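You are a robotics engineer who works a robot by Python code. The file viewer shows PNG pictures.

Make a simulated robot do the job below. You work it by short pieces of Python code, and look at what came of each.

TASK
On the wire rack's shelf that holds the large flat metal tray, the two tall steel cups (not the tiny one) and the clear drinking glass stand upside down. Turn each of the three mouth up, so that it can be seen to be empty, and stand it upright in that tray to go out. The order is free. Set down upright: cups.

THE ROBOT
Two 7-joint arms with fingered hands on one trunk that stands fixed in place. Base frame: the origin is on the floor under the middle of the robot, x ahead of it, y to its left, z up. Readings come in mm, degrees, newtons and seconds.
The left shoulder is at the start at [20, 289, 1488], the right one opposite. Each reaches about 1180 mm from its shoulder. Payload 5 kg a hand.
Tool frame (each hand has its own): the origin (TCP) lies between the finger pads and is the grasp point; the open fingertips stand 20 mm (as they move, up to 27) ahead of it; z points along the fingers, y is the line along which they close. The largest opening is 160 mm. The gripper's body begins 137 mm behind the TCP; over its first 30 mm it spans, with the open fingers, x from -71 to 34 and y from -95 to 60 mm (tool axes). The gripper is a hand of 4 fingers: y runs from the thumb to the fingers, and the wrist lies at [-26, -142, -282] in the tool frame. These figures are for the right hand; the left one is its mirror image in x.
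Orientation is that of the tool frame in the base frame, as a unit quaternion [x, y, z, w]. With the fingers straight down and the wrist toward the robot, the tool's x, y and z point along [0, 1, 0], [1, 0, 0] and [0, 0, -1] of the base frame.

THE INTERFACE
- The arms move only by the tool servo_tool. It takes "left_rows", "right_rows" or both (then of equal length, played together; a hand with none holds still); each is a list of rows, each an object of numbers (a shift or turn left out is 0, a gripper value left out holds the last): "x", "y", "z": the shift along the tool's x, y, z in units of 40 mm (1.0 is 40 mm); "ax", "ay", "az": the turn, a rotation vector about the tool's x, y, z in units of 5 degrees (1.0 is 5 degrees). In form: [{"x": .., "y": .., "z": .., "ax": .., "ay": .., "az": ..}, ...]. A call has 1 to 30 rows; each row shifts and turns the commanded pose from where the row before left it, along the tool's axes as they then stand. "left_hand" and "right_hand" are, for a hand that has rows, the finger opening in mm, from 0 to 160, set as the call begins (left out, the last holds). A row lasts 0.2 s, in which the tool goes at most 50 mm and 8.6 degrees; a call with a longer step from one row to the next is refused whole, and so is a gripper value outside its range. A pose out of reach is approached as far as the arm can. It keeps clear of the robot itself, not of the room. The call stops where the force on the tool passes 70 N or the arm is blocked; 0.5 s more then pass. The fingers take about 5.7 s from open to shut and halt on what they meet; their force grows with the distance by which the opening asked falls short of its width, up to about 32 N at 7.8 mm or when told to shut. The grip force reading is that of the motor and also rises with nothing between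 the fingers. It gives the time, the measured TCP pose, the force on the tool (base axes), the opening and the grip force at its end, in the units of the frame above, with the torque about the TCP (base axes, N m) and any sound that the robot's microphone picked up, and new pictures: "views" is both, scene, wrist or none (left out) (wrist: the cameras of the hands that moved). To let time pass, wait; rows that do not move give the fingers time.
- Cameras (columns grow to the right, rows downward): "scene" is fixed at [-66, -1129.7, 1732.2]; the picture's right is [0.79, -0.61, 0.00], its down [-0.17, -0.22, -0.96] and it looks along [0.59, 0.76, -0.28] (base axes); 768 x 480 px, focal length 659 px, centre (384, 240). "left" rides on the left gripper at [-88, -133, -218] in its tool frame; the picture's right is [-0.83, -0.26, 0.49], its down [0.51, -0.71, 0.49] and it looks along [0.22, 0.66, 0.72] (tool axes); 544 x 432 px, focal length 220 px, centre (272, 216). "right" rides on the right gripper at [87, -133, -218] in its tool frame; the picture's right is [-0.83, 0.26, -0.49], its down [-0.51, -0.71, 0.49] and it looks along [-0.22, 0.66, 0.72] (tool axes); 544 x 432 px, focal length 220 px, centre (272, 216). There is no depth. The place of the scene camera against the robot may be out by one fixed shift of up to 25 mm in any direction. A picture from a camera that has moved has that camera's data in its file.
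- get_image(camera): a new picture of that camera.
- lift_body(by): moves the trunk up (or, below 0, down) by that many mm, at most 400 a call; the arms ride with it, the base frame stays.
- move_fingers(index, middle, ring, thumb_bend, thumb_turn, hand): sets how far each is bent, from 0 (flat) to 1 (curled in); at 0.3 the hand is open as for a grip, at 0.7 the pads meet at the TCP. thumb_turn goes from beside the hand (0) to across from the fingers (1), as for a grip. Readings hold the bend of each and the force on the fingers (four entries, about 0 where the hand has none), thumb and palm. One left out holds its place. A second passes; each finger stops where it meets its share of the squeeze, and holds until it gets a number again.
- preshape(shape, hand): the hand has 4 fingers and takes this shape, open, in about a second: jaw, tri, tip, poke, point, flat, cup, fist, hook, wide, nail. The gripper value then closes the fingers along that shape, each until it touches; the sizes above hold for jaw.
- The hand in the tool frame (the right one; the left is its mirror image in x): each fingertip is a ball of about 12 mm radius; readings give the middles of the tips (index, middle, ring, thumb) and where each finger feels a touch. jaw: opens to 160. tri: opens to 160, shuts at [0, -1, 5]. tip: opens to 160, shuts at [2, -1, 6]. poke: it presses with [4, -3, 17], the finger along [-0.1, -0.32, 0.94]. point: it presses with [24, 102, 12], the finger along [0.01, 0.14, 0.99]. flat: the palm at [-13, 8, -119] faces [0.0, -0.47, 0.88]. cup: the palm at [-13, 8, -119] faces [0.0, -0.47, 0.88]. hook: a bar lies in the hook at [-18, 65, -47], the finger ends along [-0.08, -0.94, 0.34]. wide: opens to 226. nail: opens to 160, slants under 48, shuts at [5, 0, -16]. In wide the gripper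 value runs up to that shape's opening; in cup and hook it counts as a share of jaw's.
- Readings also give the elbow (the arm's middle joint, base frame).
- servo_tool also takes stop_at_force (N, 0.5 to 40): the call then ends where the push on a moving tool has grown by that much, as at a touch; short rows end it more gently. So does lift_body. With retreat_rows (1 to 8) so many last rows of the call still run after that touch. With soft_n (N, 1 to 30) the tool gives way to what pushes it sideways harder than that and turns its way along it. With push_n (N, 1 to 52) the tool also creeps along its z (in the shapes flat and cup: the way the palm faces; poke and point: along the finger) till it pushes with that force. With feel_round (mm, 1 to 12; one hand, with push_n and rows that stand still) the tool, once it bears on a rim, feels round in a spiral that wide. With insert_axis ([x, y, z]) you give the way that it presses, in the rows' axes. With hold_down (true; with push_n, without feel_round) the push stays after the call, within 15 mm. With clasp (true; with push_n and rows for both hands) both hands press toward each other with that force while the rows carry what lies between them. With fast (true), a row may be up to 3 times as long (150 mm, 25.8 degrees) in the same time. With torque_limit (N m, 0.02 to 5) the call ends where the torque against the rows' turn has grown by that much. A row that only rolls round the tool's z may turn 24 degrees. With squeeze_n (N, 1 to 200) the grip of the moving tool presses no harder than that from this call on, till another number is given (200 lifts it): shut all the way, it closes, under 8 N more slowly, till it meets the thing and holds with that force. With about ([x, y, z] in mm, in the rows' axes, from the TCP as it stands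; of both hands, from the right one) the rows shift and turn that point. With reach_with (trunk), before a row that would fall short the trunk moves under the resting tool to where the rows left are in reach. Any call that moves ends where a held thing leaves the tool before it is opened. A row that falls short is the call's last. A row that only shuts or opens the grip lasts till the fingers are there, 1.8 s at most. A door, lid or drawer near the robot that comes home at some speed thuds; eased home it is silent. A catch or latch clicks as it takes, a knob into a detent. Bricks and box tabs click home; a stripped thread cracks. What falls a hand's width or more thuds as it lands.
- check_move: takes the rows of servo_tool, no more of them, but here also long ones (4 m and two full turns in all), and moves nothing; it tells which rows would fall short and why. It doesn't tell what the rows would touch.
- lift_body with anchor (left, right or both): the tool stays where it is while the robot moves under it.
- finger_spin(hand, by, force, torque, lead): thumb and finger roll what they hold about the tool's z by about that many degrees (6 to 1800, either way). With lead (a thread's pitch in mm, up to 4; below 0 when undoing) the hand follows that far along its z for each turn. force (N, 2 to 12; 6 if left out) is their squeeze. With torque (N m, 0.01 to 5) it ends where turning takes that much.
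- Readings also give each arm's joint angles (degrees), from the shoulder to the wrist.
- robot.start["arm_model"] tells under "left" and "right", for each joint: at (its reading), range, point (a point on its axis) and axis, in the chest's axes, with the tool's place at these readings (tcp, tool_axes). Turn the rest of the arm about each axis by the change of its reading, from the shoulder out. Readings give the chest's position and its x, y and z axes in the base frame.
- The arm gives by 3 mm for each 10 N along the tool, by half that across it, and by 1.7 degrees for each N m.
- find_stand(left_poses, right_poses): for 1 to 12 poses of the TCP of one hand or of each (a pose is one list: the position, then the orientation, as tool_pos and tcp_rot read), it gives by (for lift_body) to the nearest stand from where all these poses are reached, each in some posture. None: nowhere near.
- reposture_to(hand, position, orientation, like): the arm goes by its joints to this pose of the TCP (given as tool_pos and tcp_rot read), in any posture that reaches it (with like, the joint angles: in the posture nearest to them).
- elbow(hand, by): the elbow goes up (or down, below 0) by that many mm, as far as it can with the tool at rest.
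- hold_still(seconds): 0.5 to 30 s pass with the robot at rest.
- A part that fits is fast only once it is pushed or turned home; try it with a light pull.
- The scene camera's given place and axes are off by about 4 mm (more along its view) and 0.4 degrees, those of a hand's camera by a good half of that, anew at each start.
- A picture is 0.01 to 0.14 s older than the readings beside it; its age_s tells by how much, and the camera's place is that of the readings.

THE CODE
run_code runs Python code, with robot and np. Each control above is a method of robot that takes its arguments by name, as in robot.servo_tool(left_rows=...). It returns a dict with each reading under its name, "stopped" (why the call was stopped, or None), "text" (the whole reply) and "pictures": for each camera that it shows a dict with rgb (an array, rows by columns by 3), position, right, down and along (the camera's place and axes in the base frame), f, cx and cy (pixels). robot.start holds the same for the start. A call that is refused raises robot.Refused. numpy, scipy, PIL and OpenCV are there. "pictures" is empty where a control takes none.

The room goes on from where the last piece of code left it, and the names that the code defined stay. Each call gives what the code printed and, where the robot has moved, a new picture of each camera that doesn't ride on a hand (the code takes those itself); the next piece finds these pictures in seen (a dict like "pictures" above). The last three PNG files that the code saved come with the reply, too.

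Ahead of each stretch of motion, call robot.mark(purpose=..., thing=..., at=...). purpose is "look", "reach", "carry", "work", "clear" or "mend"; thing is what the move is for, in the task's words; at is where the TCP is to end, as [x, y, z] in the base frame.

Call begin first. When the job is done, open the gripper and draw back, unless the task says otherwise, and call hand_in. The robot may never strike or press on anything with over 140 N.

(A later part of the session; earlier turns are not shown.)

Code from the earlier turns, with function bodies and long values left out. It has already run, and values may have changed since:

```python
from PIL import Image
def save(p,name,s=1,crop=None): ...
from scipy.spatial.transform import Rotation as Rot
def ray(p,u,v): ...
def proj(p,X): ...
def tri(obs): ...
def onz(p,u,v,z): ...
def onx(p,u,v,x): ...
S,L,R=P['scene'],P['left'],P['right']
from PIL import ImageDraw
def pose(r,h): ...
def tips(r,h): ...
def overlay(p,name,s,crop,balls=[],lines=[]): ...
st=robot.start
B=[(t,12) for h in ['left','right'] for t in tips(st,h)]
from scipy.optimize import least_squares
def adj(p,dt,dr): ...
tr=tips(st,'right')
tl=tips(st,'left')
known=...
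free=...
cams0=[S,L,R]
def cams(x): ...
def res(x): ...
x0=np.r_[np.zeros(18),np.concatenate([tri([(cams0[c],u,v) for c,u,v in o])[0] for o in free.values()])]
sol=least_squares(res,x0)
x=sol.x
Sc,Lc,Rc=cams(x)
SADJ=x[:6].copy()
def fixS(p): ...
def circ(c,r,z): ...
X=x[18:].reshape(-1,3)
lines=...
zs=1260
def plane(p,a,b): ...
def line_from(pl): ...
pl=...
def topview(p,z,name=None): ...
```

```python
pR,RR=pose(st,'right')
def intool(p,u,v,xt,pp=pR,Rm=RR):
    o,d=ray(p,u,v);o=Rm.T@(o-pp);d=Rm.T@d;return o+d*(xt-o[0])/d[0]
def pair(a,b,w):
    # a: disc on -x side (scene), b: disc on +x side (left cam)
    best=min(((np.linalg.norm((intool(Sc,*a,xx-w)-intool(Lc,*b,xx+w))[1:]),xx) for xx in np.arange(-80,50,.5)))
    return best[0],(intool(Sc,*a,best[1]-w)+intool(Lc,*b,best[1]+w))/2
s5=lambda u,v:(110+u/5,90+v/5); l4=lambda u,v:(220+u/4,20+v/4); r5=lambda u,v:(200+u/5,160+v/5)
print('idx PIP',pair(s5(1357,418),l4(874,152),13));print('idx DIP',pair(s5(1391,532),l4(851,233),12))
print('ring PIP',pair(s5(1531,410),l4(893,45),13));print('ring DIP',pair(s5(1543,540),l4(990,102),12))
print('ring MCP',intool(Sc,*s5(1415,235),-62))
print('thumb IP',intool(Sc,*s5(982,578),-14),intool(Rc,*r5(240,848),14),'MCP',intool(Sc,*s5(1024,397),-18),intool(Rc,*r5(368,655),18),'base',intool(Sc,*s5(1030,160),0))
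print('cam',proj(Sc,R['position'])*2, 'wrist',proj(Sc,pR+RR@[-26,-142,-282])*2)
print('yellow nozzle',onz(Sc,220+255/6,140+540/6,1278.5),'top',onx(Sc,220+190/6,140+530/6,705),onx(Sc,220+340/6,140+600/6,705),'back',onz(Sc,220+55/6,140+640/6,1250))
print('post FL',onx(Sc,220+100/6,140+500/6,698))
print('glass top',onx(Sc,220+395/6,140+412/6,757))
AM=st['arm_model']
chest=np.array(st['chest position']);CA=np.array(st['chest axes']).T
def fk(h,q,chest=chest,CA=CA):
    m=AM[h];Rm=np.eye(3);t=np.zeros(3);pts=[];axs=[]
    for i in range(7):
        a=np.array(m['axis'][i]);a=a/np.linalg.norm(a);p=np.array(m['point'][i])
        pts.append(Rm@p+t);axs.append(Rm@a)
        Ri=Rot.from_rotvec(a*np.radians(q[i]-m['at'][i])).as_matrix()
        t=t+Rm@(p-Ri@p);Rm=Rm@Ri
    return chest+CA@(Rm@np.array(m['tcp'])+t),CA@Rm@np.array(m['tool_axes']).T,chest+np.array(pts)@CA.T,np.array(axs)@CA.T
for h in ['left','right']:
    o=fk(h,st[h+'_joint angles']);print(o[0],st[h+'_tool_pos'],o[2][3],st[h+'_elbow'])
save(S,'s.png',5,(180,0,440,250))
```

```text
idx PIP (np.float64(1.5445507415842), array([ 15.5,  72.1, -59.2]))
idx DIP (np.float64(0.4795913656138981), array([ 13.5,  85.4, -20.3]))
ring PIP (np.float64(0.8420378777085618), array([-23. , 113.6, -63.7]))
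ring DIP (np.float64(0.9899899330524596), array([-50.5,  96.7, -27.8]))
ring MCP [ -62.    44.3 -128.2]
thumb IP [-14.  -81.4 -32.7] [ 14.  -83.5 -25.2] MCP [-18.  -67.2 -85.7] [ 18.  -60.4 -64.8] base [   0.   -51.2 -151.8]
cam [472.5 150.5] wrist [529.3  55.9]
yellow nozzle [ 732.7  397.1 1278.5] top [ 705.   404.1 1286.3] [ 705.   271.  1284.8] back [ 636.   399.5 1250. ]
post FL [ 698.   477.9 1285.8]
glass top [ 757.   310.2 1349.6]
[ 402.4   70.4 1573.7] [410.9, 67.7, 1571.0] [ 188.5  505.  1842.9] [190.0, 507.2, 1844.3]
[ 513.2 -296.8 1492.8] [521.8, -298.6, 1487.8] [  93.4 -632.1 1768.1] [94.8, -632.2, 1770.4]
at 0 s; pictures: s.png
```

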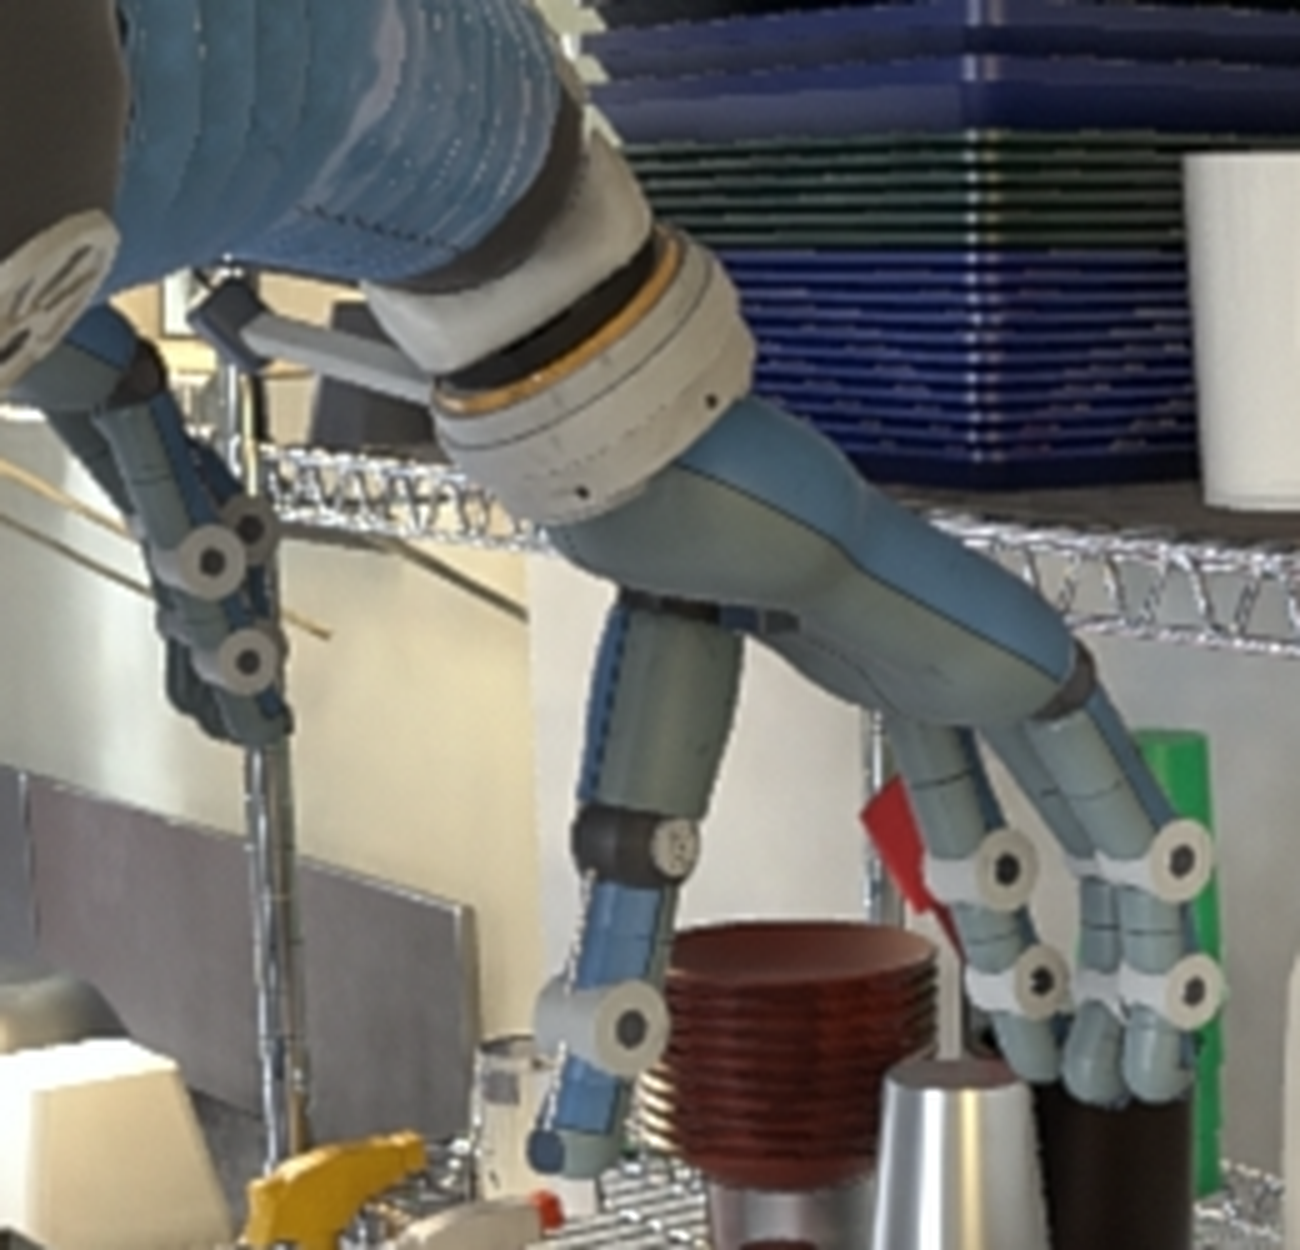

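```python
from scipy.spatial.transform import Slerp
from scipy.interpolate import PchipInterpolator
def ori(h,yaw,pitch=0,roll=0):
    # roll 0: thumb side up; roll 90: palm down; 180: thumb side down. pitch>0: fingers point down
    z=np.array([np.cos(np.radians(yaw))*np.cos(np.radians(pitch)),np.sin(np.radians(yaw))*np.cos(np.radians(pitch)),-np.sin(np.radians(pitch))])
    up=np.array([0,0,1.])-z*z[2];up/=np.linalg.norm(up)
    x=up if h=='right' else -up
    M=np.c_[x,np.cross(z,x),z]
    return M@Rot.from_rotvec([0,0,np.radians(-roll if h=='right' else roll)]).as_matrix()
def seg(a,b,ra,rb,n=5):
    return [(*(np.array(a)*(1-t)+np.array(b)*t),ra*(1-t)+rb*t) for t in np.linspace(0,1,n)]
def handballs(h,w=160,ringw=None):
    out=[];names=[]
    def add(n,l): out.extend(l);names.extend([n]*len(l))
    for n,m,p,d,t in [('idx',(20,45,-105),(15.5,72,-59),(13.5,85,-20),(11,92,5)),('mid',(-19,50,-110),(-19,88,-65),(-19,94,-22),(-19,92,6)),('ring',(-56,45,-120),(-53,90,-72),(-50.5,97,-28),(-48,93,0))]:
        ww=ringw if (n=='ring' and ringw is not None) else w
        c=(160-ww)/2;dz=10*(1-((ww-80)/80)**2)
        p=np.array(p)+[0,-.32*c,.2*c];d=np.array(d)+[0,-.7*c,dz];t=np.array(t)+[0,-c,dz]
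        add(n,seg(m,p,15,15,4)+seg(p,d,15,14,4)[1:]+seg(d,t,14,13,3)[1:])
    c=(160-w)/2;dz=10*(1-((w-80)/80)**2)
    add('thumb',seg((8,-45,-150),(0,-65+.3*c,-80),26,19,5)+seg((0,-65+.3*c,-80),(0,-82+.7*c,-29+dz),19,16,4)[1:]+seg((0,-82+.7*c,-29+dz),(0,-93+c,3+dz),16,14,3)[1:])
    for xx in [-51,-16,19]: add('palm',seg((xx,-70,-185),(xx,40,-120),20,18,7))
    ax=np.array([0,.6,.8]);e2=np.array([0,.8,-.6])
    for s in [55,75,95]:
        add('flange',[(*(np.array([-26,-142,-282])+ax*s+42*(np.cos(a)*np.array([1,0,0])+np.sin(a)*e2)),14) for a in np.linspace(0,2*np.pi,17)[:-1]])
    add('wrist',[(-26,-142,-282,60)])
    add('cam',seg((30,-100,-225),(92,-143,-229),10,12,4)+[(92,-143,-229,26)])
    out=np.array(out,float)
    if h=='left': out[:,0]*=-1
    return out,names
def sd_box(P,lo,hi):
    c=(np.array(lo)+hi)/2;e=(np.array(hi)-lo)/2;q=np.abs(P-c)-e
    return np.linalg.norm(np.maximum(q,0),axis=1)+np.minimum(q.max(1),0)
def sd_cone(P,c,z0,z1,r0,r1):
    rr=np.hypot(P[:,0]-c[0],P[:,1]-c[1]);r=np.interp(P[:,2],[z0,z1],[r0,r1])
    q=np.c_[rr-r,np.maximum(z0-P[:,2],P[:,2]-z1)]
    return np.linalg.norm(np.maximum(q,0),axis=1)+np.minimum(q.max(1),0)
def sd_cap(P,a,b,r):
    a=np.array(a,float);b=np.array(b,float);t=np.clip((P-a)@(b-a)/((b-a)@(b-a)),0,1);return np.linalg.norm(P-a-t[:,None]*(b-a),axis=1)-r
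ENV={'shelf':(sd_box,(695,-720,1224),(1105,490,1261)),'upper':(sd_box,(690,-720,1606),(1105,490,2000)),'wall':(sd_box,(1125,-2000,0),(1300,2000,3000)),
'rimF':(sd_box,(691,-626,1260),(706,-175,1286)),'rimB':(sd_box,(1004,-626,1260),(1020,-175,1286)),'rimL':(sd_box,(691,-190,1260),(1020,-174,1286)),'rimR':(sd_box,(691,-626,1260),(1020,-610,1286)),
'postR':(sd_cap,(698,-705,0),(698,-705,2000),18),'postL':(sd_cap,(698,478,0),(698,478,2000),18),
'tiny':(sd_cone,(735,53),1260,1307,24,17),'pot':(sd_cone,(880,17),1260,1396,52,56),'spat':(sd_cap,(870,17,1390),(779,16,1522),14),'bottle':(sd_cone,(1006,-10),1260,1452,17,17),
'bowls':(sd_cone,(818,165),1260,1414,72,72),'spray1':(sd_box,(635,240,1040),(737,278,1288)),'spray2':(sd_box,(635,382,1040),(737,418,1288)),'spb1':(sd_cone,(670,257),1000,1200,45,45),'spb2':(sd_cone,(670,400),1000,1200,45,45),
'blue':(sd_cone,(1062,-603),1260,1480,42,35),
'A':(sd_cone,(761,-45),1260,1403.5,45,30),'B':(sd_cone,(1036,-100.5),1260,1422,45,30),'G':(sd_cone,(757,318),1260,1350,37,30)}
def worldballs(h,p,Rm,w,ringw=None):
    b,n=handballs(h,w,ringw);return p+b[:,:3]@Rm.T,b[:,3],n
def clear(h,poses,w,skip=(),extra=None,ringw=None,top=5):
    best={}
    for i,(p,Rm) in enumerate(poses):
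        Pw,r,n=worldballs(h,np.array(p),Rm,w,ringw)
        if extra is not None:
            Pw=np.r_[Pw,p+extra[:,:3]@Rm.T];r=np.r_[r,extra[:,3]];n=n+['held']*len(extra)
        for k,(f,*a) in ENV.items():
            if k in skip: continue
            d=f(Pw,*a)-r;j=d.argmin()
            if k not in best or d[j]<best[k][0]: best[k]=(round(float(d[j]),1),n[j],i)
    return sorted([(v[0],k,v[1],v[2]) for k,v in best.items()])[:top]
def path(wps,step=35,astep=7,ease=True,minn=2):
    ps=np.array([w[0] for w in wps],float);Rs=Rot.from_matrix([w[1] for w in wps])
    ds=[max(np.linalg.norm(ps[i+1]-ps[i])/step,np.degrees((Rs[i].inv()*Rs[i+1]).magnitude())/astep,1e-3)*(wps[i+1][2] if len(wps[i+1])>2 else 1) for i in range(len(wps)-1)]
    T=np.r_[0,np.cumsum(ds)];f=PchipInterpolator(T,ps);sl=Slerp(T,Rs)
    n=max(minn,int(np.ceil(T[-1]))+(1 if ease else 0))
    while True:
        v=np.ones(n)
        if ease and n>2: v[0]=.55;v[-1]=.45
        t=np.clip(np.r_[0,np.cumsum(v)]/v.sum()*T[-1],0,T[-1])
        Pp=f(t);Rr=sl(t)
        if np.linalg.norm(np.diff(Pp,axis=0),axis=1).max()<48 and np.degrees((Rr[:-1].inv()*Rr[1:]).magnitude()).max()<8.4: break
        n+=1
    return list(zip(Pp,Rr.as_matrix()))
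def torows(poses):
    rows=[]
    for (p0,R0),(p1,R1) in zip(poses[:-1],poses[1:]):
        d=R0.T@(np.array(p1)-p0)/40;w=np.degrees(Rot.from_matrix(R0.T@R1).as_rotvec())/5
        rows.append(dict(zip(['x','y','z','ax','ay','az'],map(float,np.r_[d,w]))))
    return rows
def ik(h,poses,q0,chest=chest):
    q=np.array(q0,float);rg=np.array(AM[h]['range']);out=[]
    for p,Rm in poses:
        for it in range(30):
            pp,Rr,pts,axs=fk(h,q,chest)
            e=np.r_[(np.array(p)-pp)/300,Rot.from_matrix(Rm@Rr.T).as_rotvec()]
            if np.linalg.norm(e)<1e-3: break
            J=np.r_[np.cross(axs,pp-pts).T/300,axs.T]
            m=np.minimum(q-rg[:,0],rg[:,1]-q);W=np.diag(np.clip(m/30,.2,1))
            dq=W@J.T@np.linalg.solve(J@W@J.T+1e-4*np.eye(6),e)
            if it==0:
                N=np.eye(7)-np.linalg.pinv(J)@J;u=(q-rg.mean(1))/(rg[:,1]-rg[:,0])*2
                dq+=N@(-0.15*u**3)
            q=np.clip(q+np.degrees(dq),rg[:,0],rg[:,1])
        out.append((q.copy(),pts[3],np.linalg.norm(e)))
    return out
cur=dict(st)
def show(r,hs=('left','right')):
    print('t',r['time'],'stopped:',r['stopped'],'chest',r['chest position'])
    for h in hs:
        print(h,{k[len(h)+1:]:v for k,v in r.items() if k.startswith(h+'_')})
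    for k in r:
        if k not in st: print(k,r[k])
RA=ori('right',20);zA=RA[:,2]
gA=np.array([761,-45,1341.])-zA*8
preA=gA-zA*110+[0,0,10]
pa=path([pose(cur,'right'),(preA,RA)])
print(len(pa),clear('right',pa,160));print(clear('right',path([(preA,RA),(gA,RA)]),115))
print(robot.check_move(right_rows=torows(pa+[(gA,RA)]))['text'])
for o in ik('right',pa+[(gA,RA)],cur['right_joint angles'])[::2]: print(o)
for p,Rm in pa[::2]:
    a,ra,na=worldballs('right',p,Rm,160);b,rb,nb=worldballs('left',*pose(cur,'left'),160)
    print(p,p+Rm@[-26,-142,-282],(np.linalg.norm(a[:,None]-b[None],axis=2)-ra[:,None]-rb[None]).min())
```

```text
18 [(6.3, 'rimL', 'ring', 17), (6.4, 'rimF', 'ring', 17), (31.0, 'shelf', 'ring', 17), (75.9, 'upper', 'ring', 0), (94.5, 'A', 'mid', 17)]
[(1.5, 'rimL', 'ring', 3), (2.2, 'rimF', 'ring', 3), (11.0, 'shelf', 'ring', 5), (15.9, 'A', 'ring', 5), (22.8, 'tiny', 'thumb', 5)]
right hand would fall short: row 7, 8, 9, 10, 11, 12, 13, 14, 15, 16, 17, 18 (row 7: joint 4 at its end (1 is at the shoulder); short by 15.0 mm and 6.0 degrees; another posture of the arm reaches the last pose; with reach_with the robot looks for a place from which the rows are in reach)
right fingertips at the last pose, as now bent (base frame): [[787.0, -131.0, 1354.0], [788.0, -131.0, 1324.0], [783.0, -134.0, 1295.0], [722.0, 42.0, 1343.0]]
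(array([168.4,  53.1,  40.9, 125.2, -77.6, -65.8,  59.1]), array([ 102.1, -633.6, 1763.7]), np.float64(0.0006438235378785033))
(array([165.8,  57.2,  42.9, 130.2, -86.7, -62.9,  73.7]), array([ 107.6, -652.3, 1736.6]), np.float64(4.545842816984004e-05))
(array([ 161.9,   60.3,   43.9,  136.9, -101.5,  -59.9,   95.3]), array([ 117.7, -665.7, 1711.5]), np.float64(9.179246626047517e-05))
(array([ 155.1,   60.7,   45.3,  143.3, -120.2,  -60.7,  120.4]), array([ 142.2, -667.2, 1696.3]), np.float64(0.00016268636712742343))
(array([ 143.2,   58.1,   49.1,  144. , -139.7,  -68.6,  145.4]), array([ 191.6, -655.2, 1682. ]), np.float64(0.1684882009101004))
(array([ 125.7,   52.6,   56.6,  144. , -156. ,  -84. ,  164.7]), array([ 269.2, -626.9, 1644.9]), np.float64(0.24171006908010648))
(array([ 104.4,   45. ,   67.2,  144. , -164. , -101.7,  172. ]), array([ 350. , -583.2, 1559.8]), np.float64(0.2083764875093284))
(array([  92.3,   37. ,   70.1,  144. , -164. , -114.5,  172. ]), array([ 395.6, -532.4, 1491.9]), np.float64(0.5577663522670311))
(array([  84. ,   30.9,   69.2,  142.5, -164. , -115. ,  172. ]), array([ 415.6, -491. , 1434.2]), np.float64(1.008090725489015))
(array([  82.5,   24.6,   74.5,  122.1, -164. , -112. ,  172. ]), array([ 434.5, -444.9, 1424.6]), np.float64(0.8880374501965044))
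[ 521.8 -298.6 1487.8] [ 379.4 -325.  1769.6] 177.54501246996386
[ 534.2 -277.9 1474.5] [ 363.4 -325.7 1737. ] 179.95295868368078
[ 550.3 -251.3 1457.4] [ 343.3 -318.5 1687.7] 184.58177421230013
[ 566.3 -224.6 1440.3] [ 325.7 -301.  1631.8] 192.30438021681877
[ 582.3 -198.  1423.2] [ 312.6 -272.9 1571.5] 190.2705128768412
[ 598.4 -171.3 1406.1] [ 305.5 -234.1 1509.3] 171.71187804725142
[ 614.4 -144.7 1389. ] [ 305.8 -185.4 1447.6] 150.30425855460115
[ 630.5 -118.  1371.9] [ 314.3 -128.  1389.1] 133.7667912515345
[ 646.5  -91.4 1354.8] [ 331.5  -63.6 1336. ] 130.58524645077364
at 0 s; pictures: scene
```

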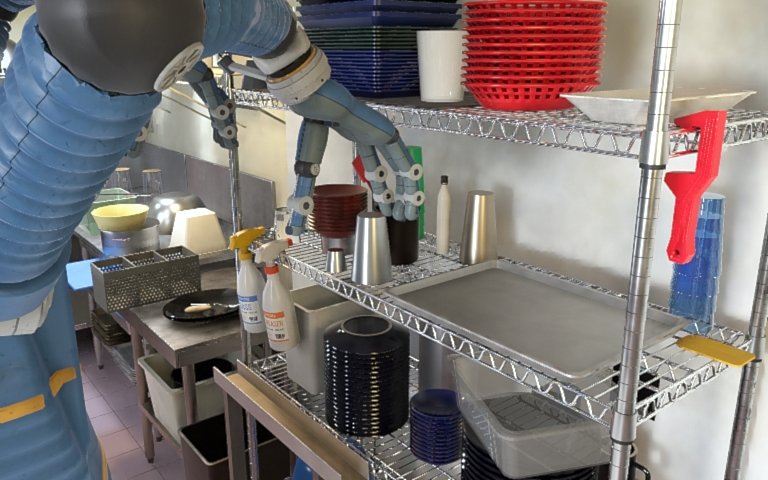

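```python
def swiv(h,pts):
    s,e,w=pts[1],pts[3],pts[5];n=(w-s)/np.linalg.norm(w-s);d=np.array([0,0,-1.]);d=d-n*(d@n);d/=np.linalg.norm(d)
    o=np.cross(d,n) if h=='right' else np.cross(n,d)
    return np.degrees(np.arctan2((e-s)@o,(e-s)@d))
wrap=lambda a:(np.array(a)+180)%360-180
def iksw(h,p,Rm,sw,q0=None,ch=None):
    ch=chest if ch is None else ch
    def f(q):
        pp,Rr,pts,axs=fk(h,q,ch);return np.r_[(np.array(p)-pp)/300,Rot.from_matrix(Rm@Rr.T).as_rotvec(),np.radians(wrap(swiv(h,pts)-sw))]
    if q0 is not None:
        s=least_squares(f,q0,method='lm');return s.x,s.cost
    for q0 in [[60,30,30,90,0,40,0],[60,30,30,90,90,40,90],[60,30,30,90,-90,40,-90],[120,40,40,90,100,40,-100]]:
        s=least_squares(f,q0,method='lm')
        if s.cost<1e-8 and 0<wrap(s.x[3]) and abs(wrap(s.x[1]))<90: break
    q=wrap(s.x)
    if q[5]<0: q=wrap(q*[1,1,1,1,1,-1,1]+[0,0,0,0,180,0,180])
    return q,s.cost
def table(h,name,p,Rm,sws=(20,50,80,110)):
    print(name,np.array(p),'wrist',p+Rm@[-26 if h=='right' else 26,-142,-282])
    for sw in sws:
        q,c=iksw(h,p,Rm,sw);print('  ',sw,q.round(0),'| alt',wrap(q[4]+180).round(0),wrap(q[6]+180).round(0),'elbow',fk(h,q)[2][3].round(0),'' if c<1e-8 else 'FAIL')
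for yaw in [20,40]: table('right','A up %d'%yaw,gA,ori('right',yaw))
table('right','A down',gA-[0,0,35],ori('right',30,0,180))
table('right','B up',np.array([1032,-107,1350]),ori('right',55,10))
for yaw in [0,30]:
  for ro in [0,90,180]: table('right','place %d roll %d'%(yaw,ro),np.array([755,-420,1330]),ori('right',yaw,0,ro))
```

```text
A up 20 [ 753.5  -47.7 1341. ] wrist [ 439.9  -10.7 1315. ]
   20 [ 25.   3. 136. 113. -55.  76. -38.] | alt 125.0 142.0 elbow [ 229. -289. 1092.] 
   50 [ 45.  17. 115. 113. -41.  95. -21.] | alt 139.0 159.0 elbow [ 335. -390. 1187.] 
   80 [ 69.  22.  88. 113. -21. 109.   1.] | alt 159.0 -179.0 elbow [ 419. -423. 1337.] 
   110 [ 94.  15.  62. 113.   4. 112.  29.] | alt -176.0 -151.0 elbow [ 458. -379. 1502.] 
A up 40 [ 753.5  -47.7 1341. ] wrist [ 446.2 -120.2 1315. ]
   20 [ 19.  10. 147. 120. -31.  55. -50.] | alt 149.0 130.0 elbow [ 194. -350. 1080.] 
   50 [ 38.  28. 124. 120. -30.  68. -24.] | alt 150.0 156.0 elbow [ 284. -476. 1178.] 
   80 [ 66.  36.  92. 120. -23.  80.   1.] | alt 157.0 -179.0 elbow [ 367. -526. 1333.] 
   110 [ 95.  30.  59. 120. -12.  89.  26.] | alt 168.0 -154.0 elbow [ 421. -487. 1504.] 
A down [ 753.5  -47.7 1306. ] wrist [ 580.3 -311.7 1332. ]
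   20 [ 26.  16. 169. 104.  87.  58.  44.] | alt -93.0 -136.0 elbow [ 240. -407. 1117.] 
   50 [ 36.  37. 145. 104. 108.  34.  39.] | alt -72.0 -141.0 elbow [ 260. -542. 1207.] 
   80 [ 62.  50. 107. 104. 165.  16.  -4.] | alt -15.0 176.0 elbow [ 297. -613. 1351.] 
   110 [  97.   48.   60.  104. -117.   27.  -67.] | alt 63.0 113.0 elbow [ 341. -601. 1508.] 
B up [1032 -107 1350] wrist [ 753.8 -256.7 1373.4]
   20 [ 50.   9. 161.  70.  26.  33. -99.] | alt -154.0 81.0 elbow [ 377. -348. 1226.] 
   50 [ 59.  23. 134.  70.  21.  26. -66.] | alt -159.0 114.0 elbow [ 391. -440. 1289.] 
   80 [ 75.  30. 101.  70.   5.  22. -23.] | alt -175.0 157.0 elbow [ 409. -487. 1390.] 
   110 [ 94.  29.  67.  70. -14.  23.  24.] | alt 166.0 -156.0 elbow [ 426. -476. 1501.] 
place 0 roll 0 [ 755 -420 1330] wrist [ 473. -278. 1304.]
   20 [ 13.  16. 167. 120. -48.  68. -41.] | alt 132.0 139.0 elbow [ 152. -407. 1077.] 
   50 [ 25.  39. 145. 120. -39.  86. -21.] | alt 141.0 159.0 elbow [ 195. -556. 1174.] 
   80 [ 54.  54. 106. 120. -24. 100.   1.] | alt 156.0 -179.0 elbow [ 260. -632. 1328.] 
   110 [ 95.  50.  57. 120.  -4. 107.  28.] | alt 176.0 -152.0 elbow [ 328. -614. 1497.] 
place 0 roll 90 [ 755 -420 1330] wrist [ 473. -446. 1188.]
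   20 [   3.   17. -173.  107. -166.   15.    4.] | alt 14.0 -176.0 elbow [  78. -427. 1066.] 
   50 [   5.   41.  167.  107. -108.   34.  -40.] | alt 72.0 140.0 elbow [  81. -574. 1147.] 
   80 [ 23.  61. 133. 107. -88.  58. -44.] | alt 92.0 136.0 elbow [ 134. -667. 1276.] 
   110 [ 75.  65.  67. 107. -72.  83. -40.] | alt 108.0 140.0 elbow [ 223. -683. 1418.] 
place 0 roll 180 [ 755 -420 1330] wrist [ 473. -562. 1356.]
   20 [  14.   26. -161.  111.   83.   58.   50.] | alt -97.0 -130.0 elbow [ 145. -498. 1112.] 
   50 [   8.   50. -176.  111.  100.   32.   49.] | alt -80.0 -131.0 elbow [  92. -632. 1208.] 
   80 [ 15.  73. 159. 111. 158.  11.   5.] | alt -22.0 -175.0 elbow [  87. -713. 1360.] 
   110 [ 123.   78.   35.  111. -108.   25.  -75.] | alt 72.0 105.0 elbow [ 131. -722. 1527.] 
place 30 roll 0 [ 755 -420 1330] wrist [ 439.8 -438.  1304. ]
   20 [   6.   20. -171.  121.    7.   39.  -77.] | alt -173.0 103.0 elbow [  94. -445. 1075.] 
   50 [  5.  45. 173. 121. -13.  41. -34.] | alt 167.0 146.0 elbow [  82. -601. 1173.] 
   80 [ 23.  68. 141. 121. -26.  50.   2.] | alt 154.0 -178.0 elbow [ 117. -696. 1327.] 
   110 [100.  71.  51. 121. -29.  63.  31.] | alt 151.0 -149.0 elbow [ 188. -704. 1497.] 
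place 30 roll 90 [ 755 -420 1330] wrist [ 523.8 -583.5 1188. ]
   20 [  12.   22. -165.   90.  144.   44.   76.] | alt -36.0 -104.0 elbow [ 137. -469. 1095.] 
   50 [  10.   43.  174.   90. -171.   39.   44.] | alt 9.0 -136.0 elbow [ 110. -590. 1168.] 
   80 [  22.   62.  142.   90. -130.   50.   17.] | alt 50.0 -163.0 elbow [ 131. -673. 1285.] 
   110 [  69.   69.   77.   90. -104.   69.    5.] | alt 76.0 -175.0 elbow [ 194. -695. 1413.] 
place 30 roll 180 [ 755 -420 1330] wrist [ 581.8 -684.  1356. ]
   20 [-150.  146.   15.   81.  111.   87.   29.] | alt -69.0 -151.0 elbow [ 231. -544. 1186.] 
   50 [ 28.  52. 172.  81. 136.  70.  18.] | alt -44.0 -162.0 elbow [ 182. -639. 1260.] 
   80 [ 46.  69. 133.  81. 166.  61.  -2.] | alt -14.0 178.0 elbow [ 168. -697. 1376.] 
   110 [ 101.   71.   57.   81. -160.   62.  -25.] | alt 20.0 155.0 elbow [ 195. -702. 1503.]
at 0 s; pictures: none, as the robot has not moved
```

```python
for yaw in [-5,-15,-25]:
    RA=ori('right',yaw,0,180);gA=np.array([761,-45,1303.])-RA[:,2]*8;preA=gA-RA[:,2]*100+[0,0,10]
    table('right','A down %d'%yaw,gA,RA,(50,80,110,140));table('right','pre',preA,RA,(50,80,110,140))
    print(clear('right',path([(preA,RA),(gA,RA)]),108))
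    pa=path([pose(cur,'right'),(preA,RA),(gA,RA)])
    print(len(pa),robot.check_move(right_rows=torows(pa))['text'])
    print(ik('right',pa,cur['right_joint angles'])[-1])
```

```text
A down -5 [ 753.   -44.3 1303. ] wrist [ 459.7 -161.2 1329. ]
   50 [ 36.  31. 130. 121.  -6.  40. 141.] | alt 174.0 -39.0 elbow [ 271. -500. 1183.] 
   80 [ 65.  41.  96. 121. -21.  46. 180.] | alt 159.0 -0.0 elbow [ 345. -559. 1341.] 
   110 [  97.   36.   59.  121.  -27.   58. -149.] | alt 153.0 31.0 elbow [ 398. -527. 1514.] 
   140 [ 117.   18.   33.  121.  -26.   70. -122.] | alt 154.0 58.0 elbow [ 416. -412. 1656.] 
pre [ 653.4  -35.6 1313. ] wrist [ 360.1 -152.5 1339. ]
   50 [ 33.  34. 126. 135. -13.  50. 144.] | alt 167.0 -36.0 elbow [ 244. -514. 1173.] 
   80 [ 65.  43.  92. 135. -23.  59. 178.] | alt 157.0 -2.0 elbow [ 338. -567. 1339.] 
   110 [  98.   35.   57.  135.  -26.   71. -154.] | alt 154.0 26.0 elbow [ 400. -523. 1521.] 
   140 [ 119.   16.   34.  135.  -22.   83. -127.] | alt 158.0 53.0 elbow [ 414. -395. 1671.] 
[(-4.8, 'tiny', 'idx', 3), (11.0, 'A', 'thumb', 4), (11.1, 'shelf', 'idx', 4), (39.7, 'pot', 'mid', 4), (50.2, 'rimL', 'thumb', 4)]
22 right hand would fall short: row 8, 9, 10, 12, 16, 17, 18, 19, 20, 21 (row 8: joint 4 at its end (1 is at the shoulder); short by 20.0 mm and 7.0 degrees; another posture of the arm reaches the last pose; with reach_with the robot looks for a place from which the rows are in reach)
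right fingertips at the last pose, as now bent (base frame): [[764.0, 47.0, 1294.0], [765.0, 48.0, 1324.0], [759.0, 50.0, 1353.0], [746.0, -136.0, 1306.0]]
(array([ 129.7,  -23. ,   -0.9,  126.4, -164. ,  -92.3,  111.2]), array([ 357.5, -115.2, 1725.3]), np.float64(0.8520707669575888))
A down -15 [ 753.3  -42.9 1303. ] wrist [ 444.1 -107.1 1329. ]
   50 [ 40.  27. 124. 120. -19.  54. 150.] | alt 161.0 -30.0 elbow [ 296. -466. 1184.] 
   80 [ 67.  35.  92. 120. -21.  63. 180.] | alt 159.0 -0.0 elbow [ 376. -516. 1341.] 
   110 [  96.   29.   60.  120.  -18.   72. -153.] | alt 162.0 27.0 elbow [ 425. -478. 1514.] 
   140 [ 116.   12.   36.  120.  -11.   79. -126.] | alt 169.0 54.0 elbow [ 428. -362. 1656.] 
pre [ 656.7  -17.  1313. ] wrist [ 347.5  -81.2 1339. ]
   50 [ 39.  26. 116. 132. -25.  67. 151.] | alt 155.0 -29.0 elbow [ 292. -458. 1175.] 
   80 [ 68.  32.  87. 132. -23.  78. 178.] | alt 157.0 -2.0 elbow [ 389. -494. 1340.] 
   110 [  97.   24.   59.  132.  -16.   88. -155.] | alt 164.0 25.0 elbow [ 439. -442. 1522.] 
   140 [ 117.    6.   39.  132.   -5.   93. -127.] | alt 175.0 53.0 elbow [ 428. -317. 1671.] 
[(-11.5, 'tiny', 'idx', 3), (10.0, 'shelf', 'idx', 4), (11.0, 'A', 'thumb', 4), (28.6, 'pot', 'mid', 4), (51.5, 'rimL', 'thumb', 4)]
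21 right hand would fall short: row 16, 17, 18, 19, 20 (row 16: joint 2, 5 at its end (1 is at the shoulder); short by 4.0 mm and 2.0 degrees; another posture of the arm reaches the last pose; with reach_with the robot looks for a place from which the rows are in reach)
right fingertips at the last pose, as now bent (base frame): [[780.0, 44.0, 1295.0], [781.0, 45.0, 1325.0], [775.0, 47.0, 1354.0], [730.0, -133.0, 1306.0]]
(array([ 132. ,  -23. ,    9.8,  121.5, -164. ,  -83.3,   99.7]), array([ 345.8, -109.3, 1736.9]), np.float64(0.40073446225116055))
A down -25 [ 753.7  -41.6 1303. ] wrist [ 438.2  -51.1 1329. ]
   50 [ 43.  21. 118. 117. -27.  67. 155.] | alt 153.0 -25.0 elbow [ 323. -423. 1187.] 
   80 [  69.   27.   90.  117.  -21.   78. -180.] | alt 159.0 0.0 elbow [ 405. -464. 1342.] 
   110 [  95.   21.   62.  117.  -10.   85. -154.] | alt 170.0 26.0 elbow [ 446. -423. 1513.] 
   140 [ 115.    5.   40.  117.    2.   87. -128.] | alt -178.0 52.0 elbow [ 435. -310. 1653.] 
pre [ 663.1    0.6 1313. ] wrist [ 347.5   -8.9 1339. ]
   50 [ 44.  17. 110. 125. -32.  80. 154.] | alt 148.0 -26.0 elbow [ 329. -392. 1182.] 
   80 [ 71.  21.  85. 125. -21.  93. 179.] | alt 159.0 -1.0 elbow [ 424. -416. 1344.] 
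   110 [  96.   13.   62.  125.   -6.  100. -154.] | alt 174.0 26.0 elbow [ 460. -364. 1521.] 
   140 [ 117.   -2.   44.  125.   11.   99. -127.] | alt -169.0 53.0 elbow [ 428. -249. 1668.] 
[(-21.6, 'tiny', 'idx', 2), (8.5, 'shelf', 'idx', 4), (11.0, 'A', 'thumb', 4), (18.3, 'pot', 'mid', 4), (48.5, 'bowls', 'ring', 4)]
21 every row is in reach
right fingertips at the last pose, as now bent (base frame): [[795.0, 40.0, 1295.0], [796.0, 41.0, 1325.0], [791.0, 44.0, 1354.0], [715.0, -126.0, 1306.0]]
(array([ 129.3,  -19. ,   21.4,  117.3, -164. ,  -82.1,   82.4]), array([ 363. , -131.7, 1728.9]), np.float64(0.0009262657398034131))
at 0 s; pictures: scene
```

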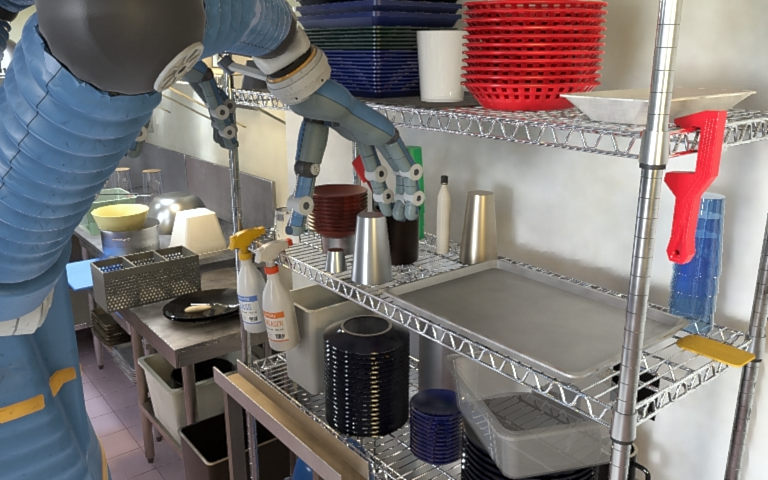

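```python
for yaw in [20,25,30,35]:
    RA=ori('right',yaw,0,180);gA=np.array([761,-45,1304.])-RA[:,2]*8;preA=gA-RA[:,2]*130+[0,0,15]
    print(yaw,clear('right',path([(preA,RA),(gA,RA)]),106))
RA=ori('right',30,0,180);gA=np.array([761,-45,1304.])-RA[:,2]*8;preA=gA-RA[:,2]*150+[0,0,15]
table('right','pre',preA,RA,(70,90,110,130))
q0=np.array(cur['right_joint angles']);q1,_=iksw('right',preA,RA,110)
def handgap(pl,pr,wl=160,wr=160,rwl=None,rwr=None):
    a,ra,na=worldballs('right',*pr,wr,rwr);b,rb,nb=worldballs('left',*pl,wl,rwl)
    D=np.linalg.norm(a[:,None]-b[None],axis=2)-ra[:,None]-rb[None];i,j=np.unravel_index(D.argmin(),D.shape);return round(float(D.min()),1),na[i],nb[j]
for t in np.linspace(0,1,11):
    p,Rm,pts,_=fk('right',q0*(1-t)+q1*t)
    print(p,Rm[:,2].round(2).tolist(),pts[5],handgap(pose(cur,'left'),(p,Rm)),clear('right',[(p,Rm)],160,top=2))
pa=path([pose(cur,'right'),(preA,RA),(gA,RA)])
print(len(pa),robot.check_move(right_rows=torows(pa))['text'])
for o in ik('right',pa,cur['right_joint angles'])[::2]: print(o)
```

```text
20 [(4.0, 'tiny', 'idx', 5), (10.3, 'A', 'thumb', 5), (13.5, 'shelf', 'idx', 5), (25.7, 'rimL', 'thumb', 5), (26.6, 'rimF', 'thumb', 5)]
25 [(4.7, 'tiny', 'idx', 5), (10.3, 'A', 'thumb', 5), (13.8, 'shelf', 'idx', 5), (16.8, 'rimL', 'thumb', 5), (17.6, 'rimF', 'thumb', 5)]
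30 [(6.7, 'tiny', 'idx', 5), (6.9, 'rimL', 'thumb', 5), (7.7, 'rimF', 'thumb', 5), (10.3, 'A', 'thumb', 5), (14.4, 'shelf', 'idx', 5)]
35 [(-1.1, 'rimL', 'thumb', 5), (-0.7, 'rimF', 'thumb', 5), (9.8, 'tiny', 'idx', 5), (10.3, 'A', 'thumb', 5), (14.5, 'shelf', 'idx', 5)]
pre [ 624.2 -124.  1319. ] wrist [ 450.9 -388.  1345. ]
   70 [ 27.  61. 144. 124. 129.  22.  27.] | alt -51.0 -153.0 elbow [ 151. -669. 1289.] 
   90 [  62.   70.  102.  124. -168.   15.  -29.] | alt 12.0 151.0 elbow [ 184. -698. 1407.] 
   110 [ 106.   66.   49.  124. -120.   26.  -72.] | alt 60.0 108.0 elbow [ 225. -686. 1525.] 
   130 [ 125.   52.   22.  124. -102.   44.  -83.] | alt 78.0 97.0 elbow [ 272. -632. 1629.] 
[ 513.2 -296.8 1492.8] [0.0, 0.0, -1.0] [ 369.7 -323.5 1774.2] (170.0, 'cam', 'cam') [(81.2, 'upper', 'ring', 0), (205.7, 'rimF', 'mid', 0)]
[ 546.2 -277.3 1463.2] [0.07, -0.04, -1.0] [ 397.2 -329.  1738.2] (197.8, 'cam', 'cam') [(64.4, 'upper', 'ring', 0), (171.4, 'rimF', 'mid', 0)]
[ 576.2 -257.9 1434. ] [0.16, -0.06, -0.98] [ 420.8 -334.7 1699.5] (238.4, 'cam', 'cam') [(61.4, 'upper', 'ring', 0), (144.0, 'rimF', 'mid', 0)]
[ 602.9 -238.3 1406.2] [0.29, -0.06, -0.96] [ 440.4 -340.7 1658.5] (232.1, 'palm', 'idx') [(68.3, 'upper', 'ring', 0), (114.7, 'A', 'idx', 0)]
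[ 625.6 -218.1 1380.8] [0.42, -0.02, -0.91] [ 455.8 -346.8 1615.6] (221.7, 'palm', 'idx') [(85.0, 'upper', 'ring', 0), (85.5, 'A', 'mid', 0)]
[ 643.2 -197.7 1358.8] [0.56, 0.05, -0.83] [ 466.7 -353.2 1571.3] (220.3, 'palm', 'idx') [(56.9, 'A', 'ring', 0), (72.5, 'rimF', 'thumb', 0)]
[ 654.8 -177.6 1340.9] [0.68, 0.14, -0.72] [ 473.  -359.8 1526. ] (223.6, 'mid', 'idx') [(36.0, 'rimF', 'thumb', 0), (40.1, 'A', 'ring', 0)]
[ 659.4 -158.9 1328. ] [0.78, 0.24, -0.58] [ 474.6 -366.6 1480.3] (207.6, 'ring', 'idx') [(12.0, 'rimF', 'thumb', 0), (35.4, 'shelf', 'thumb', 0)]
[ 656.  -142.8 1320.1] [0.85, 0.34, -0.41] [ 471.4 -373.7 1434.6] (198.6, 'ring', 'idx') [(4.1, 'rimF', 'thumb', 0), (29.1, 'rimL', 'thumb', 0)]
[ 644.3 -130.7 1317.3] [0.88, 0.43, -0.21] [ 463.6 -380.9 1389.5] (199.5, 'ring', 'idx') [(8.8, 'rimF', 'thumb', 0), (18.5, 'rimL', 'thumb', 0)]
[ 624.1 -124.  1319. ] [0.87, 0.5, -0.0] [ 451.1 -388.3 1345.4] (203.8, 'ring', 'idx') [(23.5, 'rimF', 'thumb', 0), (25.7, 'rimL', 'thumb', 0)]
27 right hand would fall short: row 6, 7, 8, 9, 10, 11, 12, 13, 14, 15, 16, 17, 18, 19, 20, 21 (row 6: joint 4 at its end (1 is at the shoulder); short by 12.0 mm and 7.0 degrees; another posture of the arm reaches the last pose; with reach_with the robot looks for a place from which the rows are in reach)
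right fingertips at the last pose, as now bent (base frame): [[711.0, 33.0, 1296.0], [712.0, 34.0, 1326.0], [706.0, 32.0, 1355.0], [801.0, -128.0, 1307.0]]
(array([168.4,  53.1,  40.9, 125.2, -77.6, -65.8,  59.1]), array([ 102.1, -633.6, 1763.7]), np.float64(0.0006438235378785033))
(array([166.1,  57.9,  43.9, 132.1, -88.6, -64.4,  59.2]), array([ 105. , -655.6, 1732.7]), np.float64(2.2776220020182124e-05))
(array([ 162.5,   63.3,   45.9,  140.2, -103.3,  -62.2,   58.4]), array([ 108.7, -677.7, 1694.2]), np.float64(3.0358301866505848e-05))
(array([ 157.3,   68.5,   46.8,  144. , -119.1,  -59.7,   56. ]), array([ 112.9, -696. , 1652.6]), np.float64(0.10999303032187203))
(array([ 150.5,   74.4,   46.4,  144. , -135.8,  -55.9,   50.9]), array([ 110.4, -713.4, 1602.3]), np.float64(0.3135619533233704))
(array([ 141.5,   79.9,   46. ,  144. , -153.2,  -49.3,   44.5]), array([ 101.7, -725.2, 1554.2]), np.float64(0.43162098717854824))
(array([  86.7,   84. ,   92. ,  144. , -164. ,  -41.1,   33.5]), array([  99.6, -730.5, 1485.6]), np.float64(0.3901884665077363))
(array([  24.1,   76.9,  147. ,  144. , -164. ,  -30.7,   11.5]), array([  94. , -720.7, 1391.3]), np.float64(0.27594680167871344))
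(array([  20.2,   73.1,  147. ,  143.5, -164. ,  -17.2,   -6.5]), array([  97. , -711.7, 1359.5]), np.float64(0.1287224450988345))
(array([  30.5,   72.7,  136. ,  136.3, -158.8,   -3.7,  -25.2]), array([ 119.3, -709.1, 1366.7]), np.float64(0.0008924867513947716))
(array([  58.1,   72.5,  105. ,  128.3, -153.8,    9.9,  -38.6]), array([ 164.7, -705.8, 1408.4]), np.float64(0.0002165863968571575))
(array([  72.6,   67.4,   89.1,  121.6, -151.7,   15.6,  -44.2]), array([ 213. , -688.9, 1427.2]), np.float64(6.838112928346503e-06))
(array([  77.6,   58.5,   84.5,  112.5, -146. ,   16.6,  -47.6]), array([ 275. , -652.6, 1428.9]), np.float64(1.2650515226867134e-05))
(array([  82.1,   51.3,   79.8,  104. , -140.6,   19.3,  -50.1]), array([ 321.3, -616.8, 1440.1]), np.float64(1.44245595997403e-06))
at 0 s; pictures: scene
```

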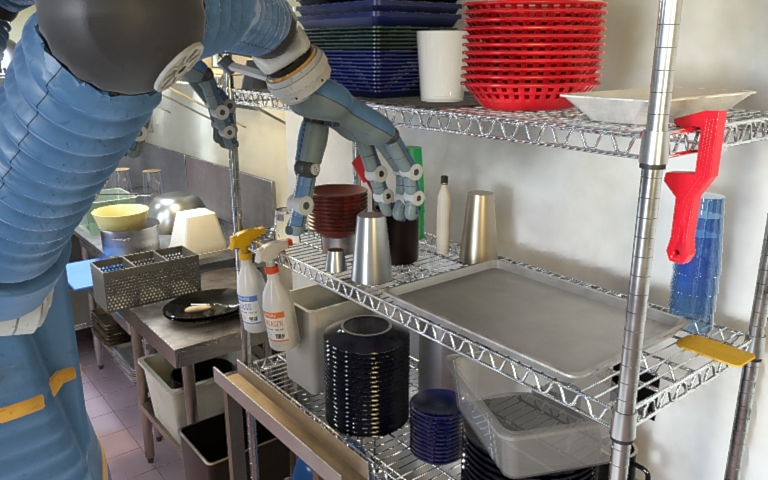

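```python
RA=ori('right',26,0,180);gA=np.array([761,-45,1304.])-RA[:,2]*8-RA[:,1]*2;preA=gA-RA[:,2]*140+[0,0,22]
q1,_=iksw('right',preA,RA,110)
p0,R0=pose(cur,'right');off=p0-fk('right',q0)[0]
w1=[(p0,R0)]
for t in [.2,.4,.6,.8]:
    p,Rm,_,_=fk('right',q0*(1-t)+q1*t);w1.append((p+off*(1-t)+np.array([-28,0,18])*np.sin(np.pi*t**1.6),Rm))
w1.append((preA,RA))
for w in w1: print(w[0])
pa=path(w1);print(len(pa),clear('right',pa,130))
RP=ori('right',28,0,0);plA=np.array([758,-530,1263+100.])-RP[:,2]*8
w2=[(gA,RA),(gA+[-5,-3,45],RA),(np.array([725,-130,1385]),ori('right',24,8,155)),(np.array([720,-320,1415]),ori('right',22,20,90)),(plA+[-10,15,45],RP),(plA,RP)]
print(robot.check_move(right_rows=torows([w[:2] for w in w1+w2]))['text'])
print(robot.check_move(right_rows=torows(pa))['text'])
for o in ik('right',pa+path([(preA,RA),(gA,RA)])+path(w2),q0)[::3]: print(o)
```

```text
[ 521.8 -298.6 1487.8]
[ 558.4 -251.8 1425.5]
[ 583.4 -204.4 1376.7]
[ 600.9 -157.6 1345.1]
[ 616.2 -121.9 1329.7]
[ 628.9 -111.7 1326. ]
24 [(29.5, 'rimF', 'thumb', 21), (29.5, 'rimL', 'thumb', 21), (52.8, 'shelf', 'thumb', 21), (76.1, 'upper', 'ring', 3), (81.3, 'A', 'ring', 14)]
every row is in reach
right fingertips at the last pose, as now bent (base frame): [[796.0, -611.0, 1377.0], [797.0, -611.0, 1347.0], [793.0, -615.0, 1318.0], [708.0, -449.0, 1366.0]]
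every row is in reach
right fingertips at the last pose, as now bent (base frame): [[591.0, -27.0, 1318.0], [592.0, -25.0, 1348.0], [586.0, -27.0, 1377.0], [670.0, -193.0, 1329.0]]
(array([168.4,  53.1,  40.9, 125.2, -77.6, -65.8,  59.1]), array([ 102.1, -633.6, 1763.7]), np.float64(0.0006438235378785033))
(array([161.3,  55.8,  43.6, 126.4, -81.9, -57.7,  45.2]), array([ 129.4, -645.7, 1737.4]), np.float64(1.0111056430027692e-05))
(array([152.4,  57.9,  47.1, 126.7, -84.4, -48.5,  26.5]), array([ 159.5, -654.8, 1707.3]), np.float64(1.2376030334673209e-05))
(array([143.3,  60.8,  50.8, 128.1, -88.3, -38.7,   8.1]), array([ 180.7, -666.5, 1669.2]), np.float64(2.8593678178505533e-05))
(array([134.4,  63.3,  53.6, 129.9, -94. , -27.8,  -9.3]), array([ 194.6, -676.2, 1631.9]), np.float64(1.9319999526355586e-05))
(array([126.1,  64.9,  54.5, 130.7, -98.6, -15.3, -28.5]), array([ 204.6, -682.2, 1599.3]), np.float64(2.2703177319156892e-05))
(array([ 113. ,   66.8,   59.3,  130.6, -119.3,   -3.1,  -34.1]), array([ 213.2, -688.5, 1551.9]), np.float64(0.0001218274336725667))
(array([  76.6,   69.7,   89.7,  129.4, -133.2,    2.2,  -50.3]), array([ 200.9, -696.9, 1445. ]), np.float64(0.0003906155997803926))
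(array([  68.1,   69. ,   94.5,  127. , -133.8,    9. ,  -62.4]), array([ 198.2, -694.5, 1419.3]), np.float64(2.3236916923301046e-05))
(array([  74.6,   60.2,   88.2,  117.4, -128.4,   10.8,  -65.9]), array([ 261.8, -660.1, 1420.3]), np.float64(5.0352765348810325e-06))
(array([  80.7,   51.7,   81.1,  107.1, -124.2,   14.8,  -67.1]), array([ 318., -619., 1434.]), np.float64(9.574266395074362e-07))
(array([  86.8,   53.4,   79.3,  110.2, -119.2,   13.4,  -66.1]), array([ 311.6, -628.2, 1465.8]), np.float64(3.519262441804025e-06))
(array([  90.3,   61.7,   76. ,  114.9, -109.4,   20.2,  -55.2]), array([ 260.1, -667.3, 1481.3]), np.float64(1.570849084130133e-05))
(array([ 88.9,  67.9,  75.7, 117.3, -96.5,  27.5, -50.2]), array([ 217.5, -691.2, 1476.2]), np.float64(6.661794802120266e-06))
(array([ 88.1,  73.4,  75.4, 120. , -82.5,  33.4, -45.3]), array([ 178.4, -708.3, 1474.5]), np.float64(4.295451189837528e-06))
(array([ 88.6,  78. ,  74.9, 122.8, -67.2,  37.1, -40.3]), array([ 143.8, -719.9, 1476.5]), np.float64(6.366557963359058e-06))
(array([ 87.9,  81.1,  74.2, 123.1, -59.8,  42.4, -27.1]), array([ 120.7, -725.9, 1475.4]), np.float64(1.875712655822559e-05))
(array([ 87.3,  82.9,  73.3, 122.5, -53.6,  47.1, -11.8]), array([ 106.2, -729. , 1474.4]), np.float64(1.338327889732965e-05))
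(array([ 87.9,  84.4,  72.9, 122.3, -43.8,  49. ,   1.3]), array([  94.9, -731.2, 1475.5]), np.float64(1.0702836751522073e-05))
(array([ 89.6,  85.6,  73. , 122. , -31.1,  48.3,  12.2]), array([  85.7, -732.7, 1477.9]), np.float64(9.593875804858335e-06))
(array([ 89.6,  85.3,  71.5, 118.7, -25.8,  46.1,  23.1]), array([  87.8, -732.4, 1477.1]), np.float64(6.585680413978999e-06))
at 0 s; pictures: scene
```

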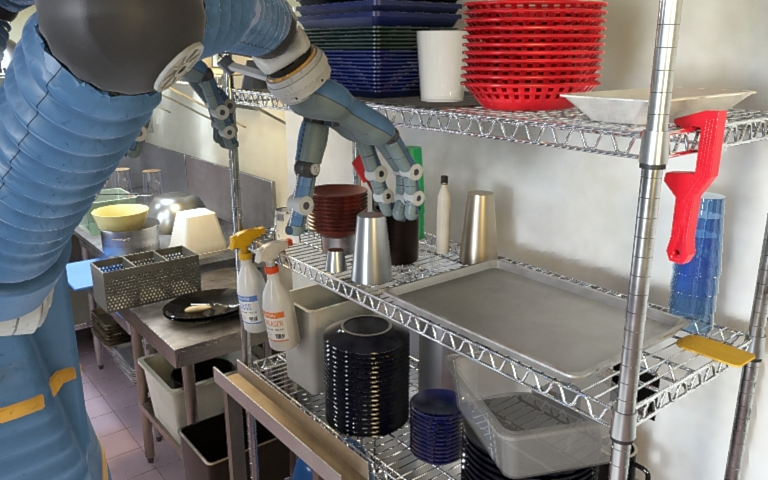

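```python
def pics():
    global Sx,Lx,Rx
    Sx=fixS(robot.get_image(camera='scene')['pictures']['scene']);Lx=robot.get_image(camera='left')['pictures']['left'];Rx=robot.get_image(camera='right')['pictures']['right']
    HIST.append((dict(cur),Sx,Lx,Rx))
HIST=[]
def go(h,poses,**kw):
    global cur
    r=robot.servo_tool(**{h+'_rows':torows(poses)},**kw);cur=r;show(r,(h,))
    p,Rm=pose(r,h);print('err',p-poses[-1][0],np.degrees(Rot.from_matrix(Rm@poses[-1][1].T).as_rotvec()))
    return r
robot.mark(purpose='reach',thing='front tall steel cup',at=gA.tolist())
r=go('right',pa,right_hand=106)
pics();save(Lx,'l.png',2);save(Rx,'r.png',2);save(Sx,'s.png',5,(210,150,490,320))
```

```text
t 6.3 stopped: None chest [7.2, -2.3, 1485.6]
right {'tool_pos': [628.0, -110.8, 1327.8], 'tcp_rot': [-0.16, 0.691, 0.159, 0.687], 'wrist_force': [0.3, 0.4, 0.1], 'torque': [-0.02, 0.0, -0.04], 'width': 107.2, 'finger_force': 0.0, 'shape': 'jaw', 'bend': [0.43, 0.43, 0.44, 0.43, 0.99], 'finger forces': [0.0, 0.0, 0.0, 0.0, 0.0, 0.1], 'fingertips': [[10.5, 64.3, 6.6], [-18.7, 64.4, 6.1], [-48.5, 66.3, 0.2], [-0.4, -65.6, 4.5]], 'joint angles': [65.9, 69.6, 97.7, 128.8, -134.5, 7.3, -61.8], 'elbow': [194.5, -695.7, 1414.8]}
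right joints allow a turn about the tool's z of [360.0, -200.0]
err [-0.9  0.9  1.8] [-0.2  0.3  0.1]
at 6 s; pictures: scene, l.png, r.png, s.png
```

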